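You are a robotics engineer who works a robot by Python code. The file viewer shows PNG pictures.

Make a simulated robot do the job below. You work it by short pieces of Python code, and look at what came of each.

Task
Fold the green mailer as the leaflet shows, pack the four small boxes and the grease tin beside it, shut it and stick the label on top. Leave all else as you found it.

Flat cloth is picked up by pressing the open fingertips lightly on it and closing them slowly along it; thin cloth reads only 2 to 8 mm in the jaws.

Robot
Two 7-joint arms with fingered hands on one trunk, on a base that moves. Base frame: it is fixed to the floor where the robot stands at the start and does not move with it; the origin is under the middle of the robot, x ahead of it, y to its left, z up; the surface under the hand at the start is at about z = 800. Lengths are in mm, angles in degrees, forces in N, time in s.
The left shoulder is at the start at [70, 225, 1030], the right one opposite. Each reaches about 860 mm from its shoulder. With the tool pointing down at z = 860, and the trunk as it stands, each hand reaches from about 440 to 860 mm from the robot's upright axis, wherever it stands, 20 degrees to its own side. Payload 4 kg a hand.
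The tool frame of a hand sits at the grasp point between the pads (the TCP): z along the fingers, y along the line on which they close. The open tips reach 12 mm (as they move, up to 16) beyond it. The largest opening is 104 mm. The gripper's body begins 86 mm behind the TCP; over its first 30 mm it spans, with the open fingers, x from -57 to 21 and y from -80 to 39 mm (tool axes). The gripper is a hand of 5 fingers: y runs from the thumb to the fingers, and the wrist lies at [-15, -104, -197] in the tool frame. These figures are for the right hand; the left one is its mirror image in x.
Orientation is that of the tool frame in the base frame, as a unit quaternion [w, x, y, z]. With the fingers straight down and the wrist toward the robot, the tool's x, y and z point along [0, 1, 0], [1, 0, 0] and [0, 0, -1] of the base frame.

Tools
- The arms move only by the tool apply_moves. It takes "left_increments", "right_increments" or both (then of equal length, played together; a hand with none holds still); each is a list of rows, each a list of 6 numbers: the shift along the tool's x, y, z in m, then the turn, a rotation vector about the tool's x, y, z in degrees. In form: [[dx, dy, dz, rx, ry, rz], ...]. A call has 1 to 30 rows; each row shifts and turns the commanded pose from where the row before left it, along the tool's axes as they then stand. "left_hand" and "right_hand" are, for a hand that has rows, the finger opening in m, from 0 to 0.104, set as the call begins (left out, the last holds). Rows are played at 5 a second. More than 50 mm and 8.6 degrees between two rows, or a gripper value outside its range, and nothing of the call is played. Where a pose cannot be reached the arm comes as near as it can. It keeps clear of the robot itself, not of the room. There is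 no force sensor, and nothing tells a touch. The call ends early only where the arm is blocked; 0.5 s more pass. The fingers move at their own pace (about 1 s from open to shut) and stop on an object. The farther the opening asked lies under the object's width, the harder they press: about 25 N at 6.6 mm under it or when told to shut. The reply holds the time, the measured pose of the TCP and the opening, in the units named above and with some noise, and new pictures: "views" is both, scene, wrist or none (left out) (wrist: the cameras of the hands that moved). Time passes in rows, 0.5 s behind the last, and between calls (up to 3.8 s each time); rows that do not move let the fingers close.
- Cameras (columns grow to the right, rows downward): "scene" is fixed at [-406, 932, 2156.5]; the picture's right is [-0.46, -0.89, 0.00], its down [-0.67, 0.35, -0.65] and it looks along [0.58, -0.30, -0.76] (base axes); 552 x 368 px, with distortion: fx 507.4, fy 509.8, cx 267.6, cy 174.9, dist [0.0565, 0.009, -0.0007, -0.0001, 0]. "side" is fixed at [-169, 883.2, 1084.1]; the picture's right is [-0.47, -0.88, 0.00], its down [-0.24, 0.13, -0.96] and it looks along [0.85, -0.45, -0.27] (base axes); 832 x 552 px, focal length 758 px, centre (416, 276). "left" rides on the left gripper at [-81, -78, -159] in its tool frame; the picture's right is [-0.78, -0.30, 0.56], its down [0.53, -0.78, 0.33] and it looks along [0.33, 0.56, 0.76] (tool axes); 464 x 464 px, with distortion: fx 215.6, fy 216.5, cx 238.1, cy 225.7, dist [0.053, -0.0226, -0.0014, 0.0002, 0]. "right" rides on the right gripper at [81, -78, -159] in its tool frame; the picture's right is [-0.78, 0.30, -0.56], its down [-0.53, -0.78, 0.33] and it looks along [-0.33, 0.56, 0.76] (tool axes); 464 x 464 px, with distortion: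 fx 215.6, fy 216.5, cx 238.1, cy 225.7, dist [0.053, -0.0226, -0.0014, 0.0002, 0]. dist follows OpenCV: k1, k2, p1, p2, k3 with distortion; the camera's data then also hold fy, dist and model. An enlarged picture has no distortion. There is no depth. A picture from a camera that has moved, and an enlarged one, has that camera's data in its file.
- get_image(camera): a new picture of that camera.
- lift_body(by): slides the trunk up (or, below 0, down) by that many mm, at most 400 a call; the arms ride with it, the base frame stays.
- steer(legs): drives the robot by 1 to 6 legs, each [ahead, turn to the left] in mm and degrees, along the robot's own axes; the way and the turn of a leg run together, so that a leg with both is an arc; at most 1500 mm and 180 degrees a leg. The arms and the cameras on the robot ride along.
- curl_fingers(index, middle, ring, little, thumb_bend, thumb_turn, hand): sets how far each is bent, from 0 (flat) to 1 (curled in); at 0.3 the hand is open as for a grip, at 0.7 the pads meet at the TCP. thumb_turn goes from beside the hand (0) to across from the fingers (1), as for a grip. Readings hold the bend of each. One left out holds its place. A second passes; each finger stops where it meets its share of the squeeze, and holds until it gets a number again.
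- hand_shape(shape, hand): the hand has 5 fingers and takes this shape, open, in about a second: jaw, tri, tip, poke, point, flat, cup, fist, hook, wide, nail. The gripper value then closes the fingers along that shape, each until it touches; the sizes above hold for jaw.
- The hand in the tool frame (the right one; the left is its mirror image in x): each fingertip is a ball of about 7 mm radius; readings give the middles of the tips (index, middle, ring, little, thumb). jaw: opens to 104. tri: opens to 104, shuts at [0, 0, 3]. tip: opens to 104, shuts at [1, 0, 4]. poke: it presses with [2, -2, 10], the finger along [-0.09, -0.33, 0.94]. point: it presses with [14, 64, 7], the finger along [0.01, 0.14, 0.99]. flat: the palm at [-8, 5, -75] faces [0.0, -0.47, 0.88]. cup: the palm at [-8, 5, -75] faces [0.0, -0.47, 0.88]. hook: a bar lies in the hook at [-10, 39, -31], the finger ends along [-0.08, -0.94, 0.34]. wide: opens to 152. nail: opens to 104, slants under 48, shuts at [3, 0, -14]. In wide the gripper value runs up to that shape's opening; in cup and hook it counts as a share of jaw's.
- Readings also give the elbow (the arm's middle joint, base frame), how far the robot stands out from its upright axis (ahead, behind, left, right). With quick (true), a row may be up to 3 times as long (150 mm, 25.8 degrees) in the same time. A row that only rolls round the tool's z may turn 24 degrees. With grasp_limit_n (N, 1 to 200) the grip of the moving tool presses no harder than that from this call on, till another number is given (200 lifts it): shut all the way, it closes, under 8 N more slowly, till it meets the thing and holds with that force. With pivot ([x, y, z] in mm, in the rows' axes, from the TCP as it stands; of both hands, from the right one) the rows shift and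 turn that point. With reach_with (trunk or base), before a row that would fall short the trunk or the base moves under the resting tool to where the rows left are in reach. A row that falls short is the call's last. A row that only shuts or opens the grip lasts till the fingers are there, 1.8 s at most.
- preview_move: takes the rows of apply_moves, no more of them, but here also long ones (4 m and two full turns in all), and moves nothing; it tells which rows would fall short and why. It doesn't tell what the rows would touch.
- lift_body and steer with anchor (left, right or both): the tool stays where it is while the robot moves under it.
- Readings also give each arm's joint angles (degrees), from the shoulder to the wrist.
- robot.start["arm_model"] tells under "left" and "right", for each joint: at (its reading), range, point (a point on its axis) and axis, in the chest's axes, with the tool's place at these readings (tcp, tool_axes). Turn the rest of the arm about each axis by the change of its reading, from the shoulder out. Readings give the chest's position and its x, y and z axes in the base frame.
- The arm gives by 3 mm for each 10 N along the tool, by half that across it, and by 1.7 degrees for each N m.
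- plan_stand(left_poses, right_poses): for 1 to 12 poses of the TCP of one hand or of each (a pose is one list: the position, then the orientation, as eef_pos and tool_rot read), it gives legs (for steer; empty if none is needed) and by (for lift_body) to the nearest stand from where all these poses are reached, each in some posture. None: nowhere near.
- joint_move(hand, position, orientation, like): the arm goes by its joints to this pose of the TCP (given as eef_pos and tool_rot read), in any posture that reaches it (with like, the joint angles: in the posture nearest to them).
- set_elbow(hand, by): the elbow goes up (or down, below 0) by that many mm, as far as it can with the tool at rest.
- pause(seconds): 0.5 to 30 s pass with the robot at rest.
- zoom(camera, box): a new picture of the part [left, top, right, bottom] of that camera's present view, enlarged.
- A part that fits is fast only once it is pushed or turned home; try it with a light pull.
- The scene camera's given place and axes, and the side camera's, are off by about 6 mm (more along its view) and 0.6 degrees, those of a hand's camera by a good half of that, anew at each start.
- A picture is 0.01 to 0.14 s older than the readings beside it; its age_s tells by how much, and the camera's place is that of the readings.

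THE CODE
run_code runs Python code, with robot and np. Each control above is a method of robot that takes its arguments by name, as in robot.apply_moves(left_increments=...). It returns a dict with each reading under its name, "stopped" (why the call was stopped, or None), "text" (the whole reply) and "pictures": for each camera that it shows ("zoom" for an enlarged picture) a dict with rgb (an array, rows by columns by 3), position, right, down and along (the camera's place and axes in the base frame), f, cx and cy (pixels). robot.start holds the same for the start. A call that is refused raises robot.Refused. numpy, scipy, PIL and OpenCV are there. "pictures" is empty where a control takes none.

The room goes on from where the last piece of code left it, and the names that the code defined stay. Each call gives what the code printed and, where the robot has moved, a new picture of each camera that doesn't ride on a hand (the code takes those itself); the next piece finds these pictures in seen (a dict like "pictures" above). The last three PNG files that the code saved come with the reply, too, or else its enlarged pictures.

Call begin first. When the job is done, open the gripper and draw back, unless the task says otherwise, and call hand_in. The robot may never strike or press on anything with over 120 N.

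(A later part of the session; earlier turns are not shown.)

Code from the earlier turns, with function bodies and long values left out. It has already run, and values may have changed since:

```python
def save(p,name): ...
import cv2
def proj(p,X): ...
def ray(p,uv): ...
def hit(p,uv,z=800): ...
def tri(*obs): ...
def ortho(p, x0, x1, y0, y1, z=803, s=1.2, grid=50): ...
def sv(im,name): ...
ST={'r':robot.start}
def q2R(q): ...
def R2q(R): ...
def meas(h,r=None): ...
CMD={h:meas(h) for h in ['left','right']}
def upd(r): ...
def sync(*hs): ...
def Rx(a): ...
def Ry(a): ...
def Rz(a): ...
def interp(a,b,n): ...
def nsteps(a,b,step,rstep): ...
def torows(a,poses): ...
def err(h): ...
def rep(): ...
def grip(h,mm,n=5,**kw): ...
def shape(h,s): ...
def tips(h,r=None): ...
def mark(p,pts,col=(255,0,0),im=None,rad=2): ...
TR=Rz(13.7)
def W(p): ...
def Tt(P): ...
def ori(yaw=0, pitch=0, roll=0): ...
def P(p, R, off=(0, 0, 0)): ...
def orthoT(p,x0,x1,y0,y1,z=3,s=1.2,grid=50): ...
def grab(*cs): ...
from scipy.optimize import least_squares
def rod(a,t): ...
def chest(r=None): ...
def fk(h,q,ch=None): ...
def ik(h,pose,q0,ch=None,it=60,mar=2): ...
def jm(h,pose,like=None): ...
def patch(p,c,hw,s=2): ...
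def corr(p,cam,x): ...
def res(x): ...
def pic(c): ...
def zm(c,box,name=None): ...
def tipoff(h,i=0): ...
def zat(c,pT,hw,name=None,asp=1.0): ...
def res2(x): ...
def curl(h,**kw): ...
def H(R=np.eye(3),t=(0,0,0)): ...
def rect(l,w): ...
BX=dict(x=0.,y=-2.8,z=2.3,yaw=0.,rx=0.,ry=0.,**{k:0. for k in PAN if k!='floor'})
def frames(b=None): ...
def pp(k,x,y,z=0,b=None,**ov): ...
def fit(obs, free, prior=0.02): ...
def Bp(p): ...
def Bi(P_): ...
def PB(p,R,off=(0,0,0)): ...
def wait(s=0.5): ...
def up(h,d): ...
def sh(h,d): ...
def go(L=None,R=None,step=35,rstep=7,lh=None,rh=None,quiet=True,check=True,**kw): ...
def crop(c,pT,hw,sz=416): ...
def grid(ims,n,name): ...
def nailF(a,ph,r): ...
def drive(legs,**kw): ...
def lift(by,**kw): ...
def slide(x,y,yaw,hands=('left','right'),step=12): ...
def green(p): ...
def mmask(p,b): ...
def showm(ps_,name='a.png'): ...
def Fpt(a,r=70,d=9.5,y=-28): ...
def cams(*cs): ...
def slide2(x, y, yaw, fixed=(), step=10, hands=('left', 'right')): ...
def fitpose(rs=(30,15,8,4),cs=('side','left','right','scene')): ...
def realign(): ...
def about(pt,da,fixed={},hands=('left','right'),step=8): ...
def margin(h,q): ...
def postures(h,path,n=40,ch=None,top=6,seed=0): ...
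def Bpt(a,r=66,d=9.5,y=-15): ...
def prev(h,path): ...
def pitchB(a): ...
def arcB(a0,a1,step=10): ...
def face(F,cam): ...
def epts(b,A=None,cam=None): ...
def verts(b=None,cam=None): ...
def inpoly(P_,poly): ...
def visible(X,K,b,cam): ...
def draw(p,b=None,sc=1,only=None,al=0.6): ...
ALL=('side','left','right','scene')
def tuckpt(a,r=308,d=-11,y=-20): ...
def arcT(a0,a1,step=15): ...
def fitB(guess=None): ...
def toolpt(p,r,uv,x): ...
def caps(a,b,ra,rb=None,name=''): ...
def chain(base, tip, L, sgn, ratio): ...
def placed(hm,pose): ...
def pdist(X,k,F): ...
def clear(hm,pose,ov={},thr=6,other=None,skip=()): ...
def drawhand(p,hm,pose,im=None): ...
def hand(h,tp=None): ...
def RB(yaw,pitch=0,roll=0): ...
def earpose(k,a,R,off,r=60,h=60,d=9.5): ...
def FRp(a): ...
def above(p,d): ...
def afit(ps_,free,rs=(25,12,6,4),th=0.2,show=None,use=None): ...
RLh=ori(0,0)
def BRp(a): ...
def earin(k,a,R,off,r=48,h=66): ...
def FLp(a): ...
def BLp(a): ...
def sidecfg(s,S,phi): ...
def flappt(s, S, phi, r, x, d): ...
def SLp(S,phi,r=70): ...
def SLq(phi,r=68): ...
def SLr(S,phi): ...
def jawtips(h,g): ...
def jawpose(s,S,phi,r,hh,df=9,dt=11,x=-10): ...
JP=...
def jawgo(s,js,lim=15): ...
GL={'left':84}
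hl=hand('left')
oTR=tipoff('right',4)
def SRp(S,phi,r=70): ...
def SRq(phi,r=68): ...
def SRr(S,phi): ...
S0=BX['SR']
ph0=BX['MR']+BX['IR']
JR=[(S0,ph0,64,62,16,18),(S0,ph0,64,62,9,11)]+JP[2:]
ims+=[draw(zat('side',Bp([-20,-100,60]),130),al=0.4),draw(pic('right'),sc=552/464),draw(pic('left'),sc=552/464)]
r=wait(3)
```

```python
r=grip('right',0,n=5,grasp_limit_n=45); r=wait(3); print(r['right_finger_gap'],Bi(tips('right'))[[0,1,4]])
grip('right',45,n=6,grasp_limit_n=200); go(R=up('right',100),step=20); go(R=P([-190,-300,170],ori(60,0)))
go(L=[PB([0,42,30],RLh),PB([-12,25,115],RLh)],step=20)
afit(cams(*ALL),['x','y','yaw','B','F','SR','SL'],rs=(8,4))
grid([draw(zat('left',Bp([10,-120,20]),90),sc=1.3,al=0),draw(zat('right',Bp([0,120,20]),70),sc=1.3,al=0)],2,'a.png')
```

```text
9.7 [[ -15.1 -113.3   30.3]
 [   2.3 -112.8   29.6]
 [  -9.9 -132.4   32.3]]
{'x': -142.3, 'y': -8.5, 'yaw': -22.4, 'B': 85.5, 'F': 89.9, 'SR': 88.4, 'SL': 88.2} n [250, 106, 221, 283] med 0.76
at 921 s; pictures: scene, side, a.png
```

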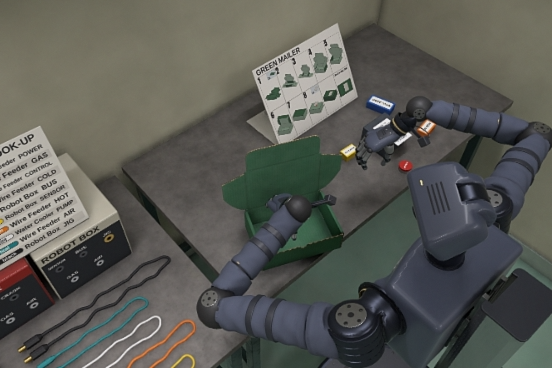

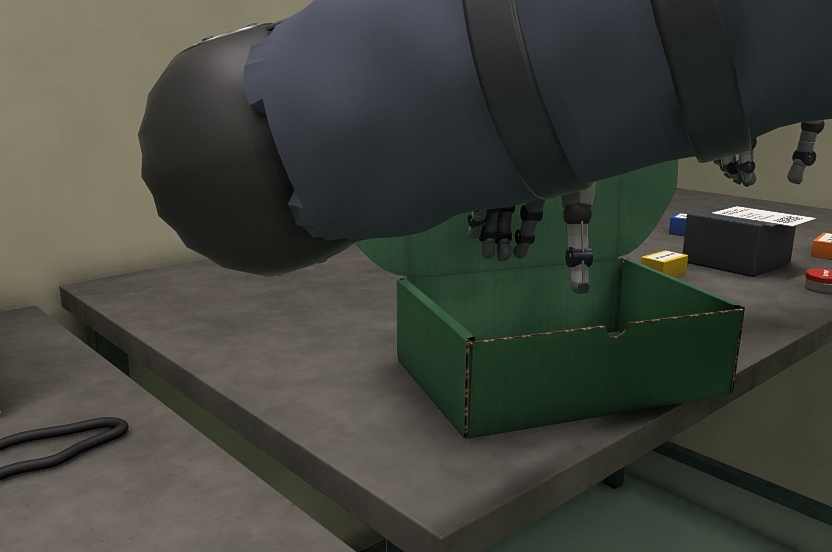

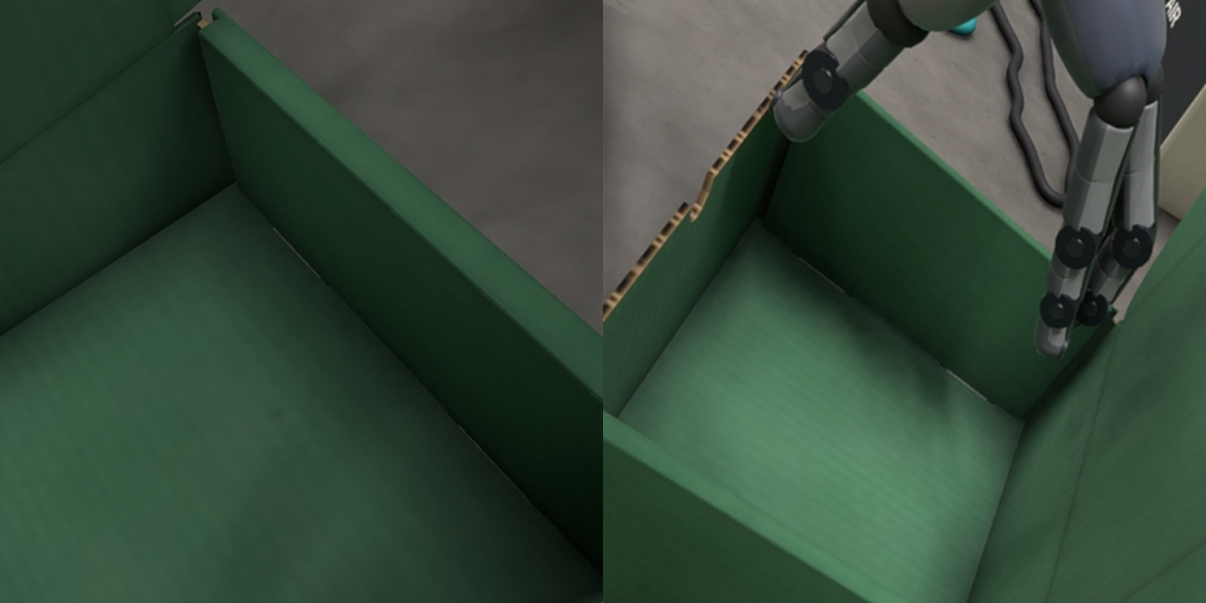

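```python
go(L=PB([-84,32,118],ori(0,0)),lh=50); go(L=PB([-84,32,58],ori(0,0)),step=20)
grip('left',0,n=8,grasp_limit_n=25)
slide(-115,-20,-3,hands=('left',),step=6)
afit(cams(*ALL),['x','y','yaw','B','F'],rs=(25,12,6,4))
grip('left',50,n=6,grasp_limit_n=200); go(L=up('left',65)); go(L=[PB([-50,90,150],ori(-30,0)),P([-190,260,200],ori(-40,0))])
afit(cams(*ALL),['x','y','yaw','B','F'],rs=(12,6,4))
go(R=P([-150,-480,230],ori(0,0)),rh=104)
Q1=pic('right'); sv(orthoT(Q1,-260,480,-1000,-300,z=28,s=1.2),'a.png')
```

```text
{'x': -106.9, 'y': -12.4, 'yaw': 3.4, 'B': 86.1, 'F': 88.2} n [212, 201, 217, 255] med 0.81
{'x': -107.6, 'y': -11.9, 'yaw': 3.7, 'B': 86.0, 'F': 87.6} n [318, 279, 270, 329] med 0.8
at 938 s; pictures: scene, side, a.png
```

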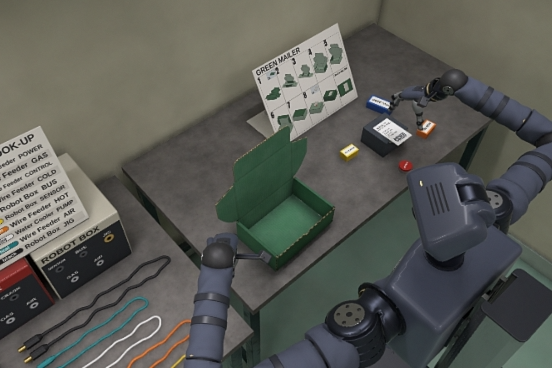

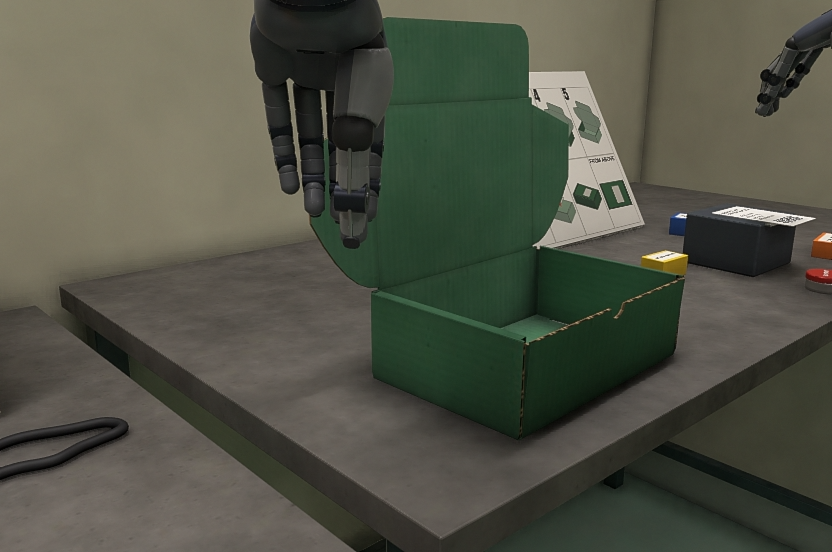

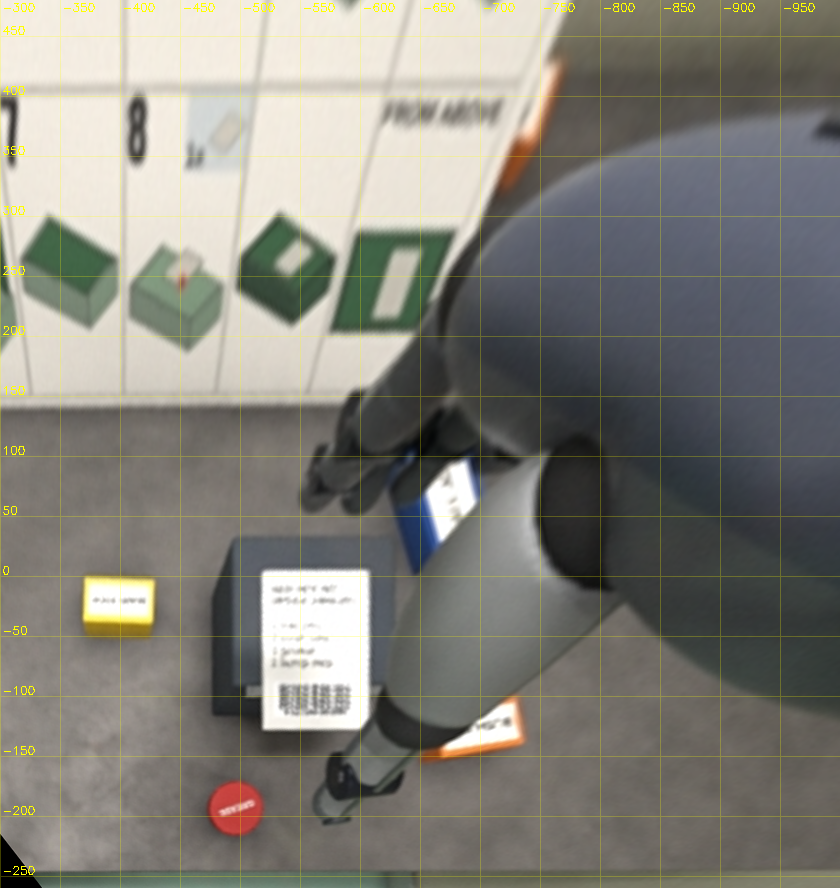

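```python
Za=[zat('right',[-193,-495,15],39),zat('right',[-20,-400,15],39)]
go(R=P([-120,-700,220],ori(-10,0)))
Q2=pic('right'); Zb=[zat('right',[-193,-495,15],39),zat('right',[-125,-695,15],50),zat('right',[65,-665,15],39),zat('right',[385,-740,15],39)]
sv(orthoT(Q2,-260,480,-1000,-300,z=28,s=1.2),'a.png')
grid([p['rgb'].astype(np.uint8) for p in Za+Zb],3,'b.png')
```

```text
at 940 s; pictures: scene, side, a.png, b.png
```

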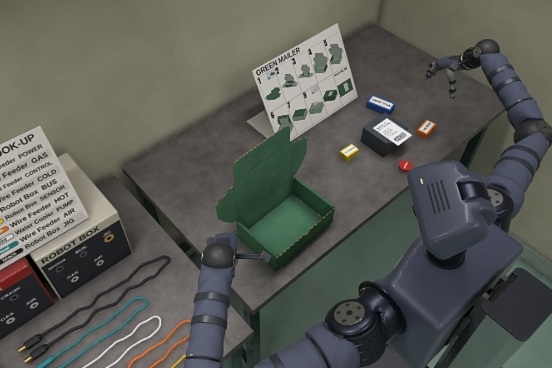

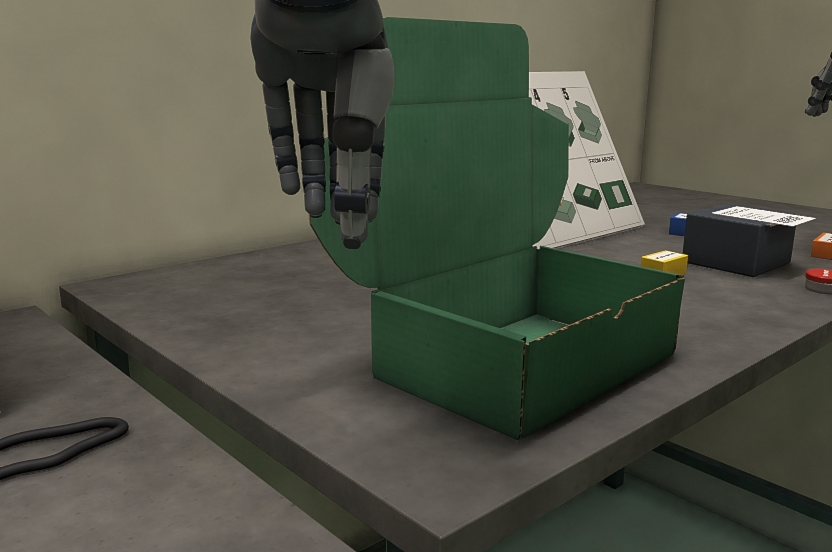

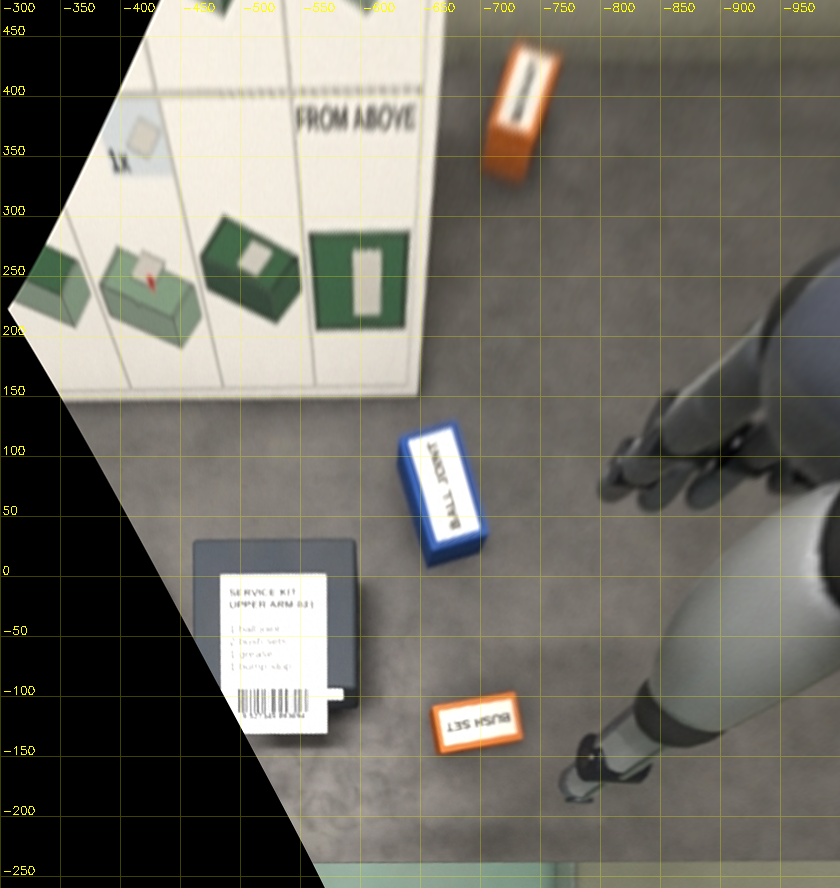

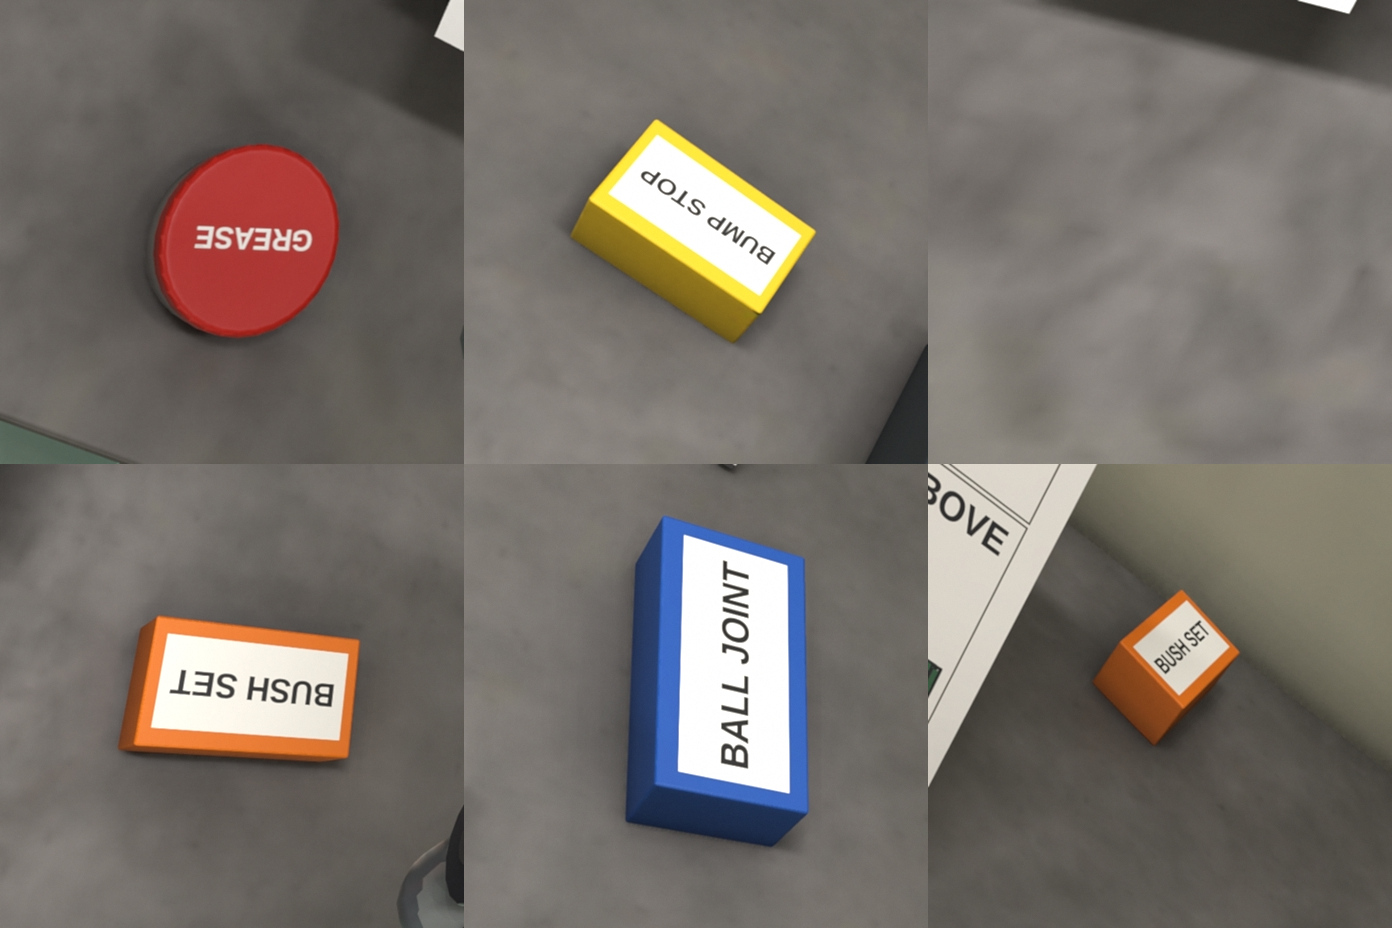

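```python
def cub(p,top,bot,off=(0,0)):
    # top: 4 pixels in order round the top (first edge is a long one); bot: {index: pixel}
    o=np.array(off); T=[Tt(hit(p,np.array(u)-o,830)) for u in top]; d=T[1]-T[0]; s=np.sign(np.cross(d,T[2]-T[1])[2])
    def pts(x):
        c,s_=np.cos(x[2]),np.sin(x[2]); L,Wd=x[3]/2,x[4]/2*s
        return [np.array([x[0]+c*a-s_*b,x[1]+s_*a+c*b,x[5]]) for a,b in [(-L,-Wd),(L,-Wd),(L,Wd),(-L,Wd)]]
    def f(x):
        Q=pts(x); return np.concatenate([proj(p,W(q))-(np.array(u)-o) for q,u in zip(Q,top)]+[proj(p,W([*Q[i][:2],-0.3]))-(np.array(u)-o) for i,u in bot.items()])
    m=np.mean(T,0); r=least_squares(f,[m[0],m[1],np.arctan2(d[1],d[0]),np.linalg.norm(d),35,30]); x=r.x.copy(); x[2]=np.degrees(x[2]); print(x,'px',np.abs(r.fun).max().round(1)); return x
IT={}
IT['yellow']=cub(Za[1],[(656,120),(816,233),(760,313),(591,201)],{2:(733,342),3:(571,237)},(464,0))
IT['or1']=cub(Zb[1],[(156,617),(360,639),(349,758),(135,745)],{0:(140,627),3:(119,749)},(0,464))
IT['blue']=cub(Zb[2],[(664,516),(656,786),(808,812),(805,558)],{0:(636,566),1:(626,821),2:(773,846)},(464,464))
IT['or2']=cub(Zb[3],[(1183,590),(1120,643),(1182,709),(1240,652)],{1:(1093,682),2:(1154,744)},(928,464))
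zs=zat('side',[-193,-495,15],50); zc=zat('scene',[-193,-495,15],46)
grid([zs['rgb'].astype(np.uint8),zc['rgb'].astype(np.uint8)],2,'a.png')
print([Tt(hit(Za[0],u,825)) for u in [(250,240),(160,255),(339,225),(265,144),(235,337)]])
```

```text
[ -19.4 -399.8  -92.2   57.1   35.2   26.1] px 1.0
[-121.1 -700.   -79.7   70.5   39.7   22.8] px 1.5
[  74.7 -670.6 -163.7   97.1   49.4   29. ] px 2.0
[ 411.1 -740.1  161.7   72.1   39.1   23.5] px 0.6
[array([-193.7, -497.6,   25. ]), array([-204.6, -478.8,   25. ]), array([-182.1, -517.8,   25. ]), array([-171.8, -490.1,   25. ]), array([-214.6, -504.9,   25. ])]
at 940 s; pictures: a.png
```

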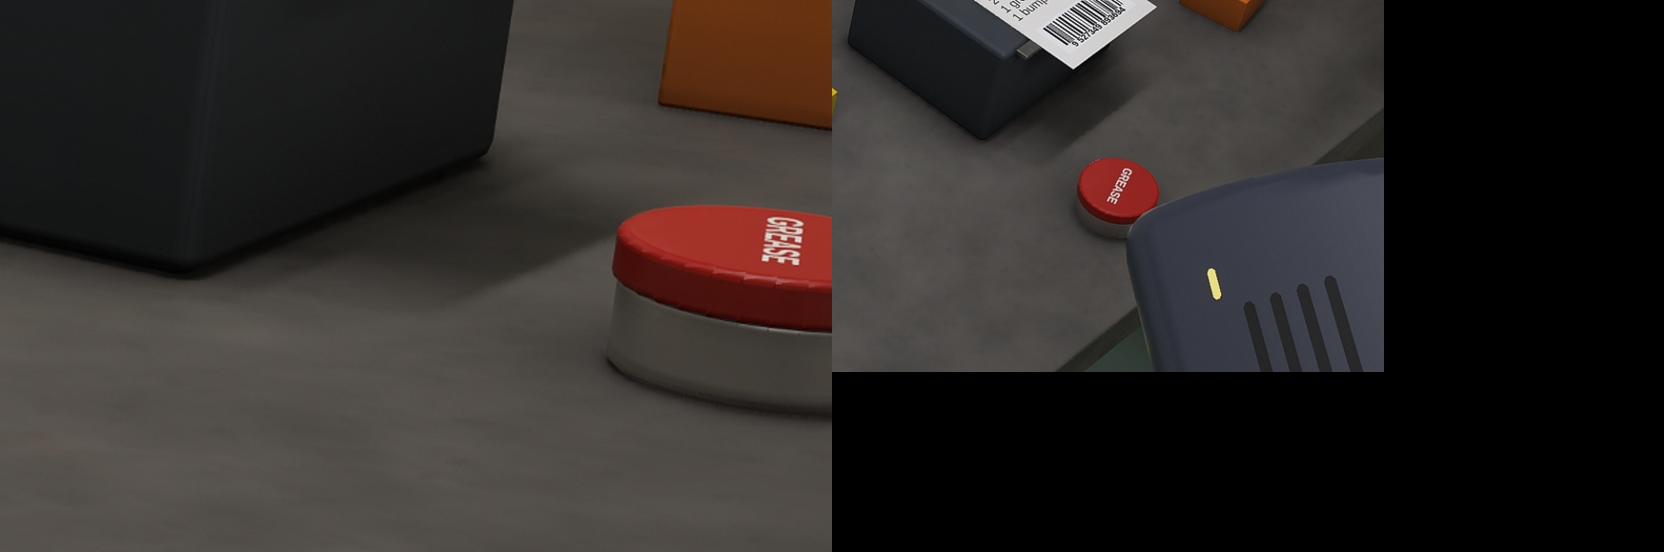

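```python
IT['tin']=np.array([-193.7,-497.5,-90,46,46,21.])
SLOT={'blue':(32,36,8),'or1':(36,-50,8),'or2':(-30,52,-8),'yellow':(-30,-16,-8),'tin':(-30,-70,-8)}
OG=np.array([-4,0,3.5])
for n,(x,y,pt) in SLOT.items():
    g=IT[n][4]+7; po=PB([x,y,3+IT[n][5]*0.58],ori(0,pt),OG); hm=hand('right',jawtips('right',g)); print(n,clear(hm,po,thr=8,skip=('floor','FR','BR','SR','MR')))
go(R=P([-330,-560,120],ori(10,35)))
a=pic('right'); save(a,'a.png'); rep()
```

```text
blue B:index1:5 B:index2:4 B:index3:4 B:middle1:-4 B:middle2:-4 B:middle3:-1 B:ring1:1 B:ring2:1 B:ring3:1 lid:middle1:6
or1 B:index1:3 B:index2:3 B:index3:3 B:little2:8 B:little3:8 B:middle1:-6 B:middle2:-6 B:middle3:-1 B:ring1:-1 B:ring2:-1 B:ring3:1 lid:middle1:7 table:thumb3:5
or2 F:thumb2:7 F:thumb3:8 table:middle3:5
yellow table:middle3:7
tin F:thumb2:5 F:thumb3:5 IR:little1:5 IR:little2:4 IR:little3:4 table:middle3:3
left pos [240.7 706.9 996.8] err [ 1.9 -0.7 -3.2] rot [-0.4 -0.1  0.3] gap 49.5 elb [-117.8, 913.6, 1139.1] q [62.4, 80.2, -53.5, 126.9, 88.0, -63.2, 6.7]
right pos [ 297.1 -123.5  918.6] err [ 0.1 -1.3 -1.4] rot [-0.1  0.2 -0. ] gap 104.0 elb [-171.6, -126.4, 1078.2] q [108.8, 139.9, -117.4, 108.4, 143.4, -36.7, -80.9]
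at 943 s; pictures: scene, side, a.png
```

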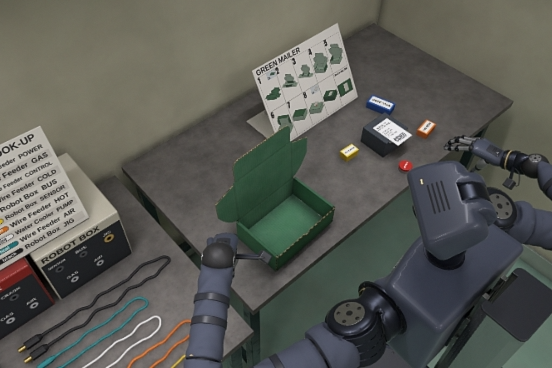

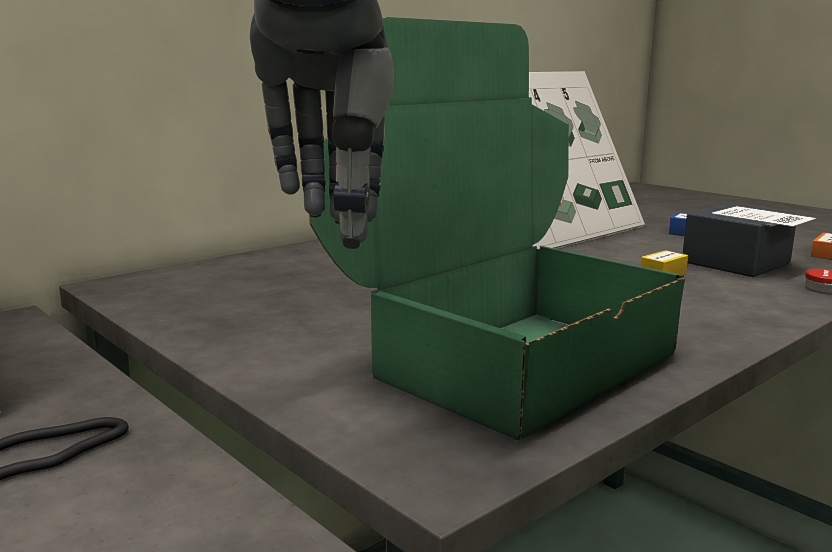

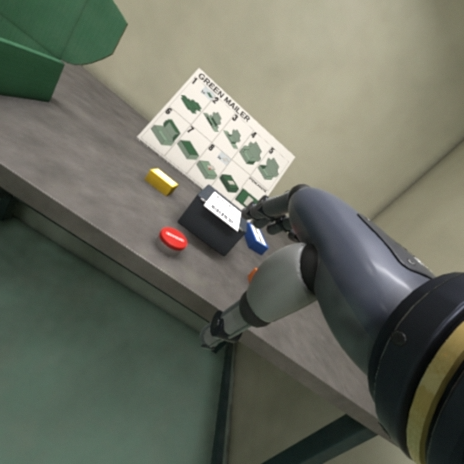

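```python
SLOT={'blue':(25,38,10),'or1':(27,-52,10),'or2':(-35,54,-8),'yellow':(-34,-15,-8),'tin':(-34,-71,-8)}
GZ={'blue':17,'or1':15.5,'or2':15,'yellow':16,'tin':14.5}
def pickpose(n,dz=0,yaw=None):
    x=IT[n]; y=(x[2]+90+90)%180-90 if yaw is None else yaw
    return P([x[0],x[1],GZ[n]+dz],ori(y,SLOT[n][2]),OG)
def putpose(n,dz=0): x,y,pt=SLOT[n]; return PB([x,y,GZ[n]+3.2+dz],ori(0,pt),OG)
go(R=P([-200,-620,190],ori(10,15)))
path=[pickpose('or1',130),pickpose('or1'),pickpose('or1',140),P([-150,-350,165],ori(20,10)),putpose('or1',110),putpose('or1')]
o=postures('right',path,n=25,top=4)
```

```text
15 j 4 [ 33.  59.  21.  53.  68. -81. -52.] -> [ 25.  12. -41. 108.  -3. -81.  39.] elbow [-456. -517.  235.] [-410. -289.   74.]
15 j 4 [ 31.  61.  17.  53.  73. -79. -51.] -> [ 27.  15. -44. 108.  -1. -81.  44.] elbow [-464. -522.  241.] [-399. -304.   84.]
15 j 4 [ 61.  83. -63.  53. 125. -54. -55.] -> [ 54.  29. -77. 108.  14. -78.  74.] elbow [-507. -556.  344.] [-317. -375.  191.]
15 j 4 [ 62.  83. -64.  53. 126. -54. -55.] -> [ 54.  29. -78. 108.  14. -78.  74.] elbow [-508. -556.  344.] [-316. -376.  193.]
at 944 s; pictures: scene, side
```

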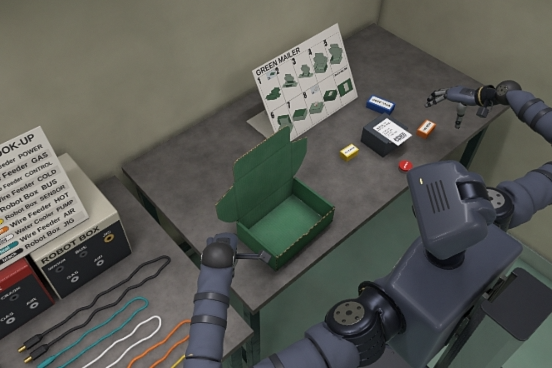

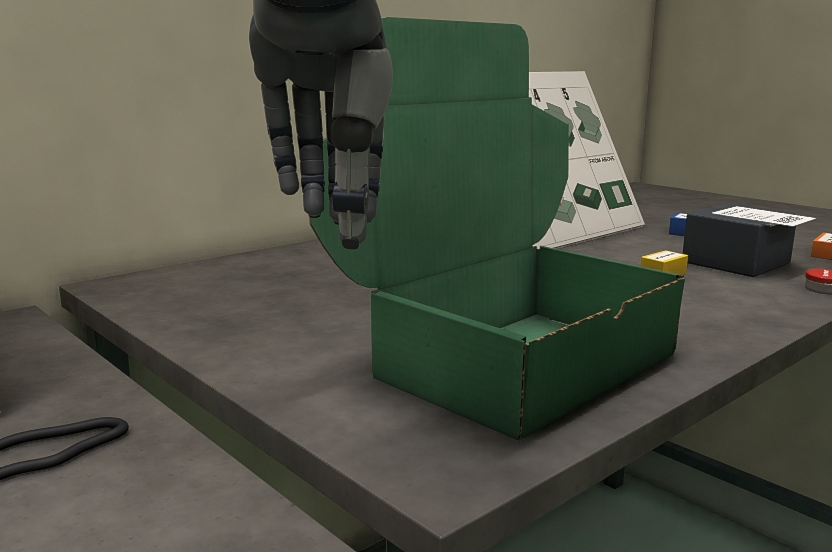

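```python
tp=pickpose('or1',130); q,e=ik('right',tp,[61,83,-63,53,125,-54,-55]); jm('right',tp,q)
def pick(n,yaw=None,lim=12):
    w=IT[n][4]
    go(R=pickpose(n,55,yaw),rh=w+20,step=25); wait(0.5)
    go(R=pickpose(n,0,yaw),step=10); e=err('right')[0]
    r=grip('right',0,n=7,grasp_limit_n=lim); print(n,'gap',r['right_finger_gap'],e,r['right_fingertips'])
    go(R=pickpose(n,30,yaw),step=8); go(R=pickpose(n,130,yaw),step=25); print(ST['r']['right_finger_gap'])
pick('or1')
zat('right',Tt(meas('right')[0]),70,'a.png')
```

```text
left pos [240.5 706.9 996.9] err [ 1.7 -0.7 -3.1] rot [-0.4 -0.1  0.3] gap 49.5 elb [-117.8, 913.6, 1139.1] q [69.5, 80.7, -59.7, 126.8, 89.4, -63.1, 6.8]
right pos [ 530.7 -205.8  949.2] err [-0.2 -0.4  0.3] rot [-0.2  0.1  0.2] gap 104.0 elb [125.1, -162.0, 1145.5] q [76.2, 83.9, -79.8, 52.9, 128.0, -54.0, -55.6]
or1 gap 35.1 [-0.2 -1.   1.9] [[5.4, 24.1, 4.6], [-10.8, 24.7, 4.3], [-26.9, 24.0, 0.5], [-41.4, 20.1, -12.3], [1.5, -27.8, 3.0]]
35.1
at 955 s; pictures: scene, side, a.png
```

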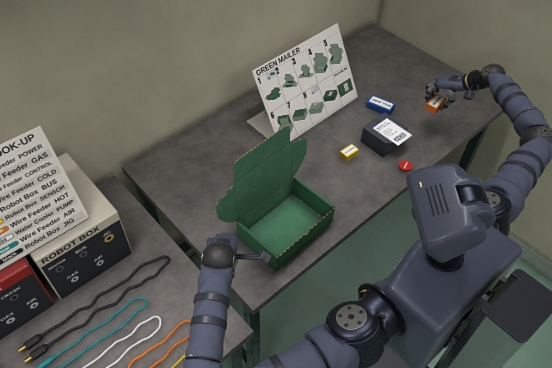

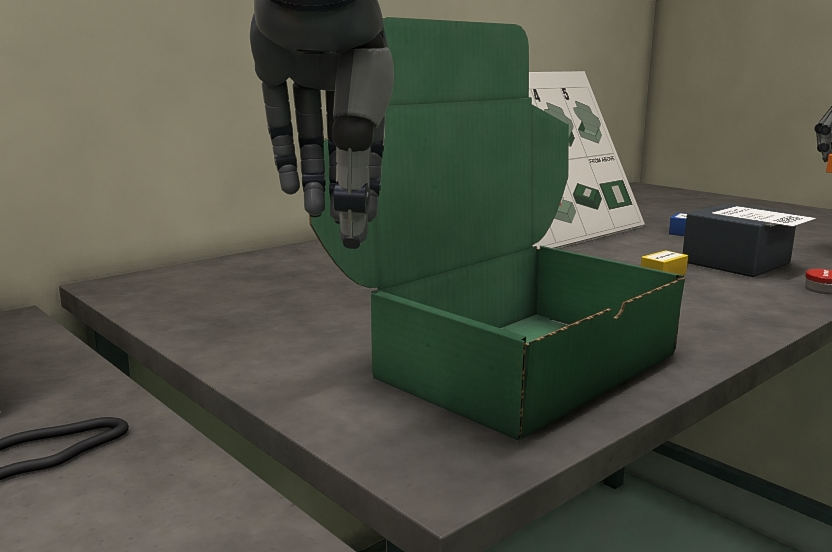

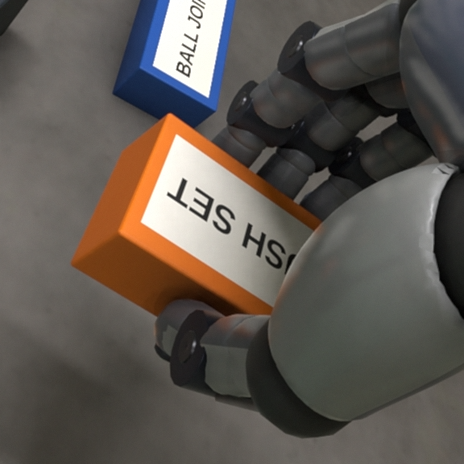

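```python
def put(n,via=True):
    w=IT[n][4]; x,y,pt=SLOT[n]
    hi=putpose(n,115); hi0=(hi[0]+TR@Rz(BX['yaw'])@np.array([min(0,-10-x),0,0]),hi[1])
    go(R=([P([-125,-330,150],ori(20,pt),OG)] if via else [])+[hi0],step=30)
    afit(cams(*ALL),['x','y','yaw'],rs=(12,6,4))
    go(R=[putpose(n,90),putpose(n,14)],step=16); go(R=putpose(n,-0.5),step=5); print('err',err('right')[0],ST['r']['right_finger_gap'])
    grip('right',w+7,n=5); go(R=putpose(n,35),step=9); 
    hi=putpose(n,125); go(R=[putpose(n,85),(hi[0]+TR@Rz(BX['yaw'])@np.array([min(0,-10-x),0,0]),hi[1])],step=20)
put('or1')
showm([pic('right'),zat('scene',Bp([0,0,30]),90)])
```

```text
{'x': -108.4, 'y': -10.8, 'yaw': 3.5} n [297, 244, 155, 285] med 0.78
err [1.  1.2 1.1] 35.7
at 967 s; pictures: scene, side, a.png
```

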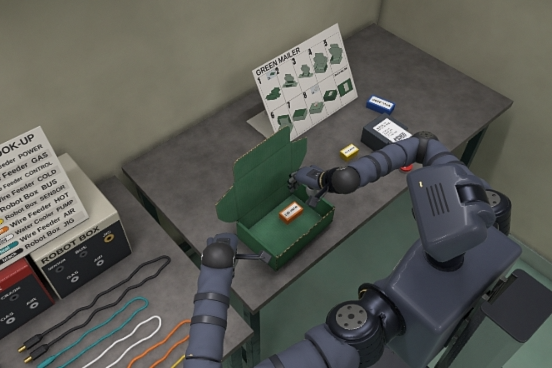

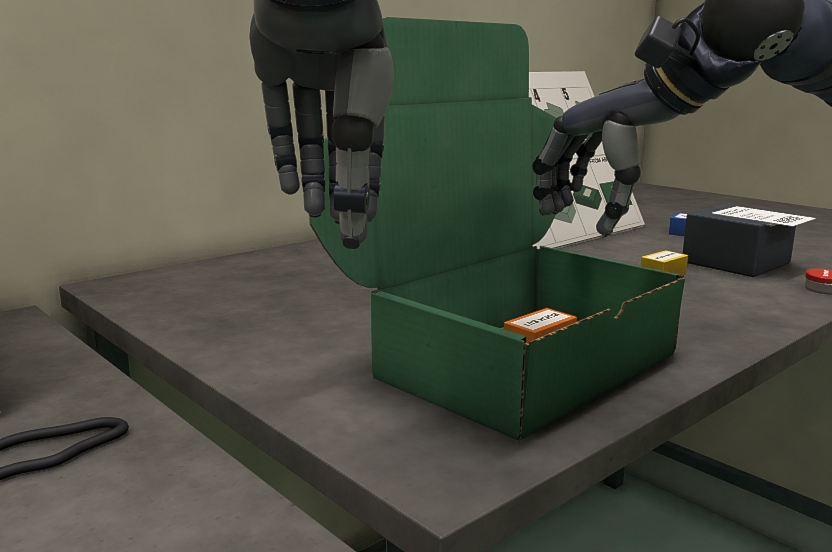

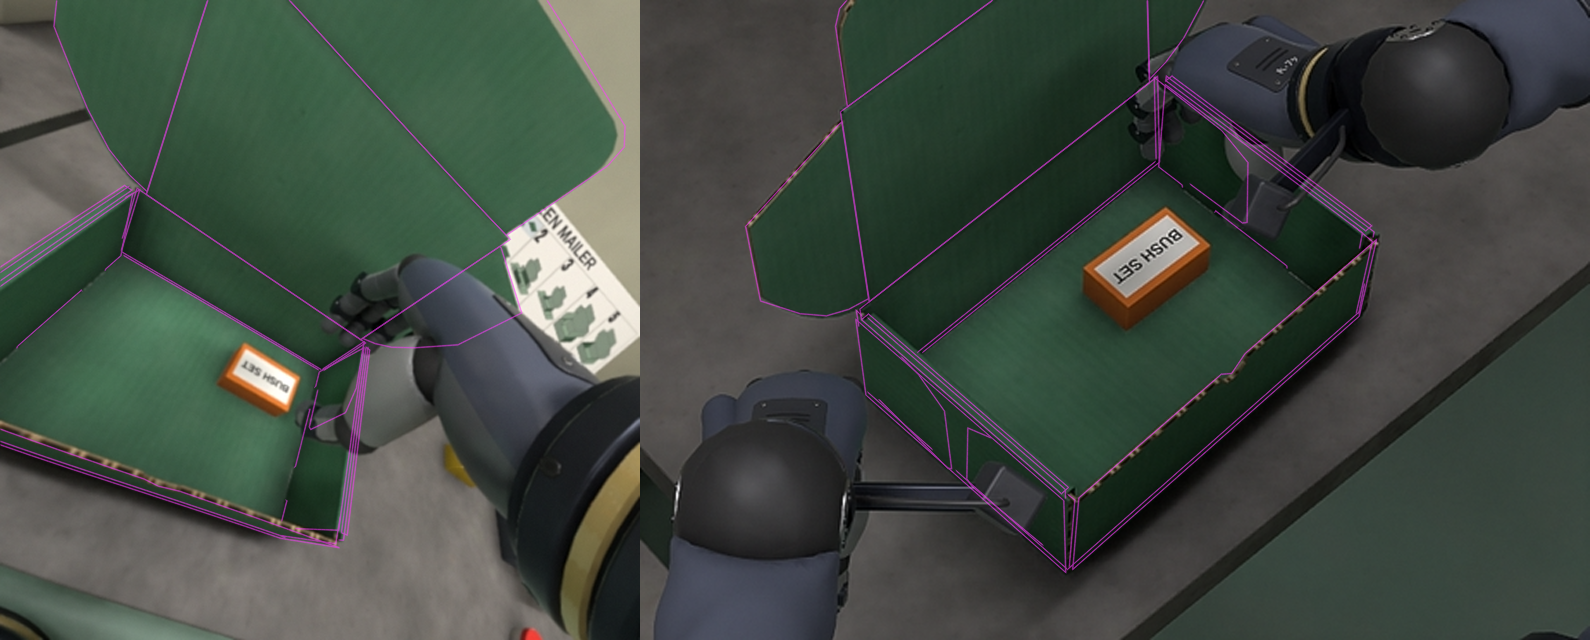

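```python
go(R=[P([-125,-330,170],ori(20,5)),P([-130,-600,190],ori(0,0))],rh=70)
La=zat('right',[-70,-540,70],85); Lb=zat('side',[-70,-540,60],80)
grid([cv2.resize(La['rgb'].astype(np.uint8),None,fx=1.5,fy=1.5),Lb['rgb'].astype(np.uint8)],2,'a.png')
```

```text
at 971 s; pictures: scene, side, a.png
```

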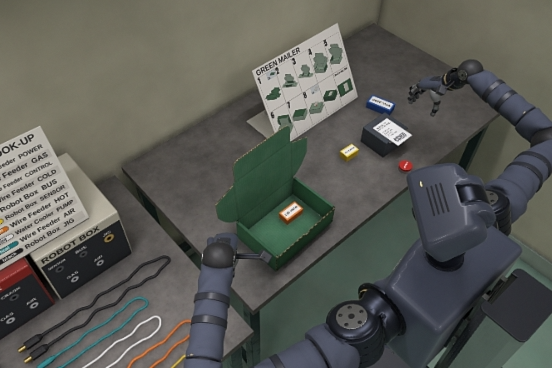

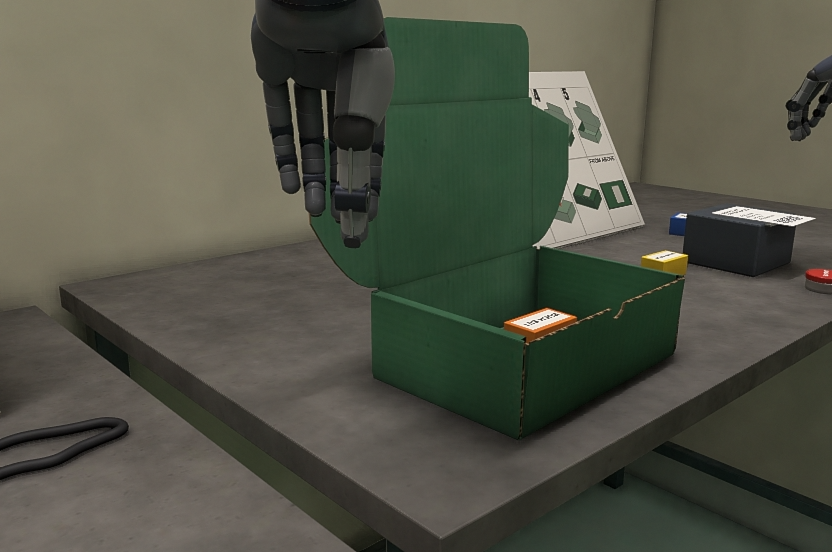

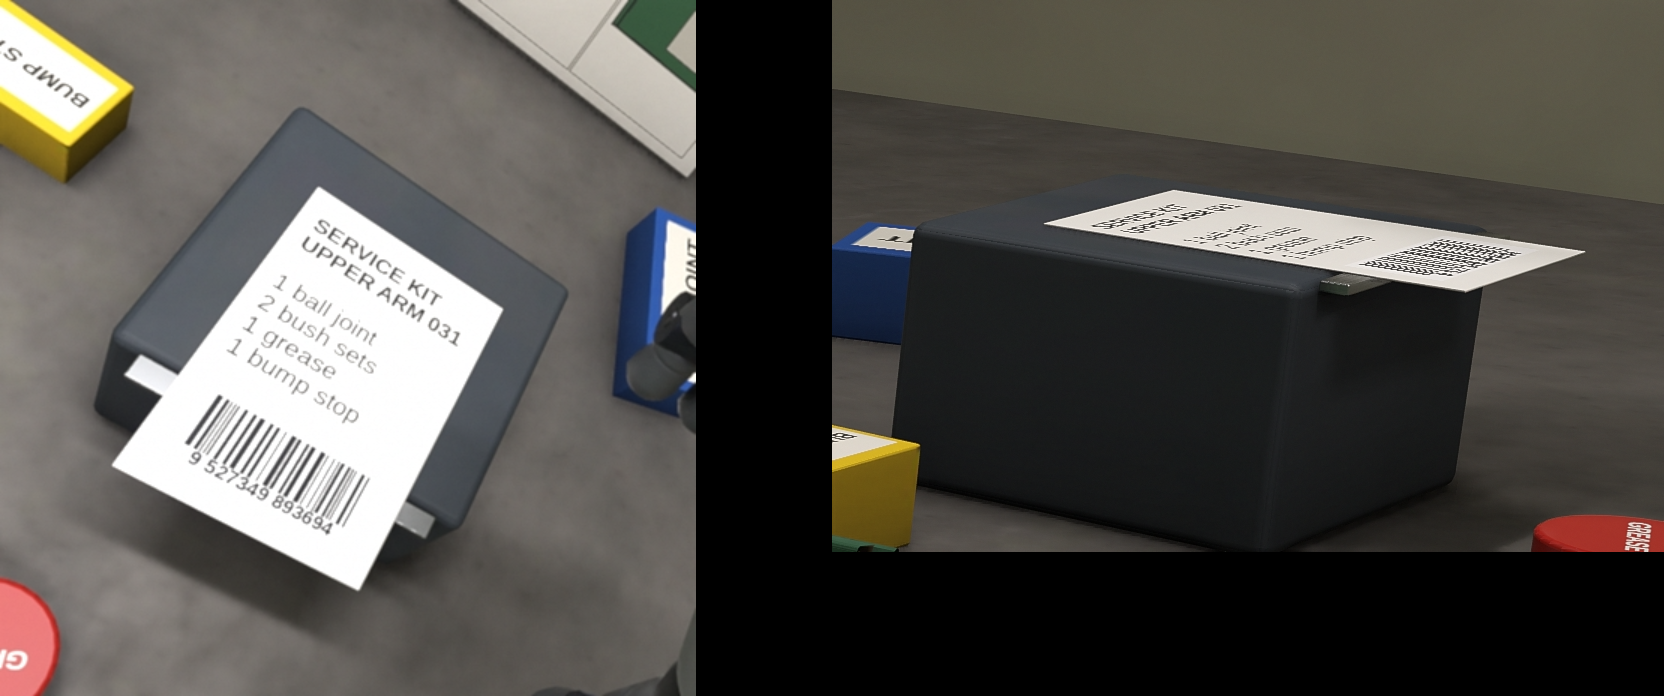

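```python
LC=[]
for a,b in [((318,187),(1045,223)),((503,308),(1173,190)),((360,590),(1585,252)),((113,463),(1467,291)),((124,375),(1346,285))]:
    X,e=tri((La,np.array(a)/1.5),(Lb,(b[0]-832,b[1]))); LC.append(Tt(X)); print(Tt(X),e)
def boxd(X,lo,hi): return np.linalg.norm(np.maximum(np.maximum(np.array(lo)-X,X-np.array(hi)),0),axis=1)
def obst(hm,pose):
    X=placed(hm,pose); lo=np.min(LC[:4],0); hi=np.max(LC[:4],0)
    a=boxd(X,lo,hi)-hm[1]; b=boxd(X,[-108,-600,0],[8,-478,lo[2]])-hm[1]
    return round(a.min()),hm[2][a.argmin()],round(b.min())
hm=hand('right',jawtips('right',60))
for yaw in (0,30,60,75,90,105):
    print(yaw,[obst(hm,P([-193.7,-497.5,14+dz],ori(yaw,0),[-2,0,3.5])) for dz in (0,20,45)])
```

```text
[ -25.5 -504.3   74.7] [1.2, 1.2]
[ -24.4 -580.5   74.4] [1.3, 1.3]
[-138.6 -581.3   73.8] [1.1, 1.1]
[-139.2 -504.7   74.3] [1.6, 1.6]
[-114.8 -492.7   73.2] [0.6, 0.6]
0 [(0, np.str_('middle1'), 20), (-9, np.str_('middle1'), 20), (-4, np.str_('middle2'), 25)]
30 [(-6, np.str_('little1'), 19), (-8, np.str_('little2'), 19), (-3, np.str_('little3'), 23)]
60 [(7, np.str_('little1'), 21), (15, np.str_('little2'), 21), (12, np.str_('little3'), 25)]
75 [(18, np.str_('little1'), 28), (29, np.str_('little1'), 29), (26, np.str_('little3'), 30)]
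90 [(26, np.str_('palm'), 38), (40, np.str_('little1'), 41), (39, np.str_('little3'), 41)]
105 [(29, np.str_('palm'), 48), (37, np.str_('thumb2'), 55), (36, np.str_('thumb2'), 55)]
at 971 s; pictures: none, as the robot has not moved
```

```python
SLOT['tin']=(-35,-71,-6); OG0=OG.copy(); OG=np.array([-2,0,3.5]); GZ['tin']=13.5
go(R=pickpose('tin',130,80))
pick('tin',80)
a=crop('right',Tt(meas('right')[0]),70,464)
put('tin'); OG=OG0
b=crop('scene',Bp([0,0,30]),70,464)
grid([a,b],2,'a.png')
```

```text
tin gap 37.5 [ 0.1  0.7 -0.8] [[7.0, 22.6, 3.1], [-11.6, 26.4, 4.7], [-27.2, 19.8, 0.0], [-42.9, 42.5, -12.0], [0.9, -27.6, 2.8]]
37.4
{'x': -108.4, 'y': -10.4, 'yaw': 3.7} n [309, 260, 88, 289] med 0.78
err [ 1.1  1.6 11.6] 37.1
at 994 s; pictures: scene, side, a.png
```

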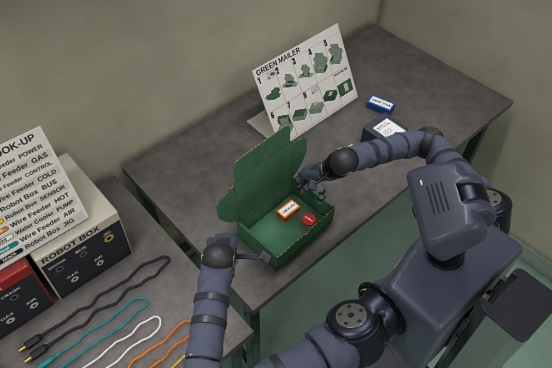

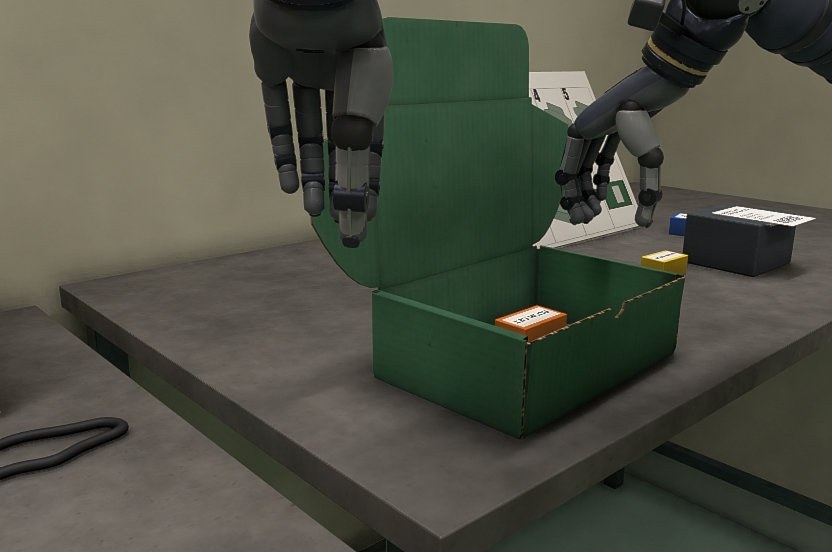

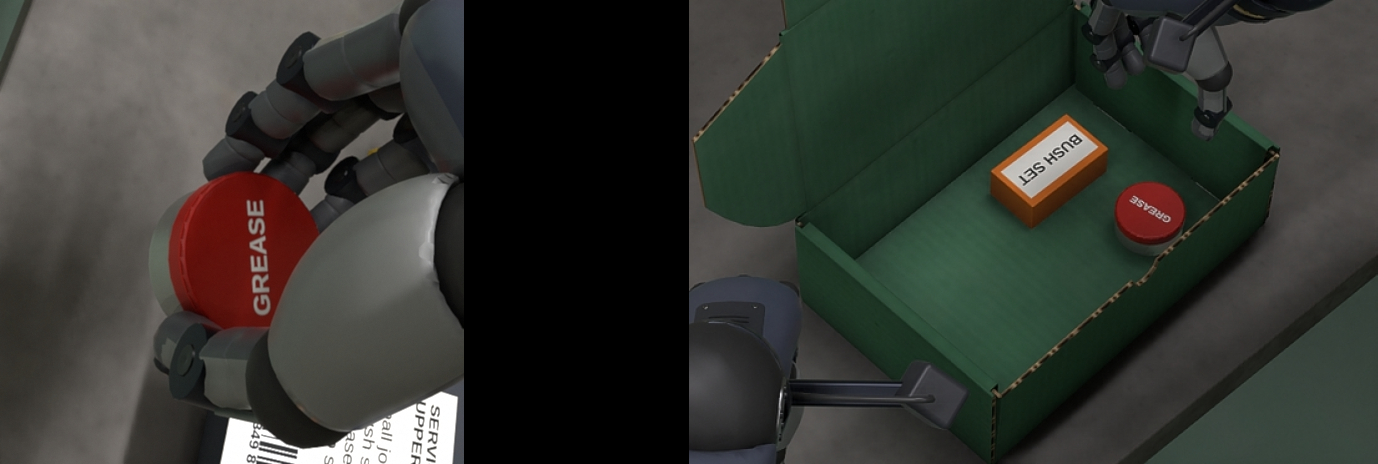

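```python
def boxortho(p,z=25,s=2.6):
    q=dict(p); Rb=TR@Rz(BX['yaw']); q['position']=Bi(p['position'])
    for k in ('right','down','along'): q[k]=np.asarray(p[k])@Rb
    return ortho(q,-110,110,-150,150,z,s,25)
go(R=PB([0,-95,150],ori(5,0)))
afit(cams(*ALL),['x','y','yaw','B','F'],rs=(12,6,4))
sv(boxortho(zat('right',Bp([0,0,20]),150)),'a.png')
```

```text
{'x': -108.3, 'y': -10.8, 'yaw': 4.1, 'B': 86.4, 'F': 87.8} n [300, 278, 79, 323] med 0.73
at 995 s; pictures: scene, side, a.png
```

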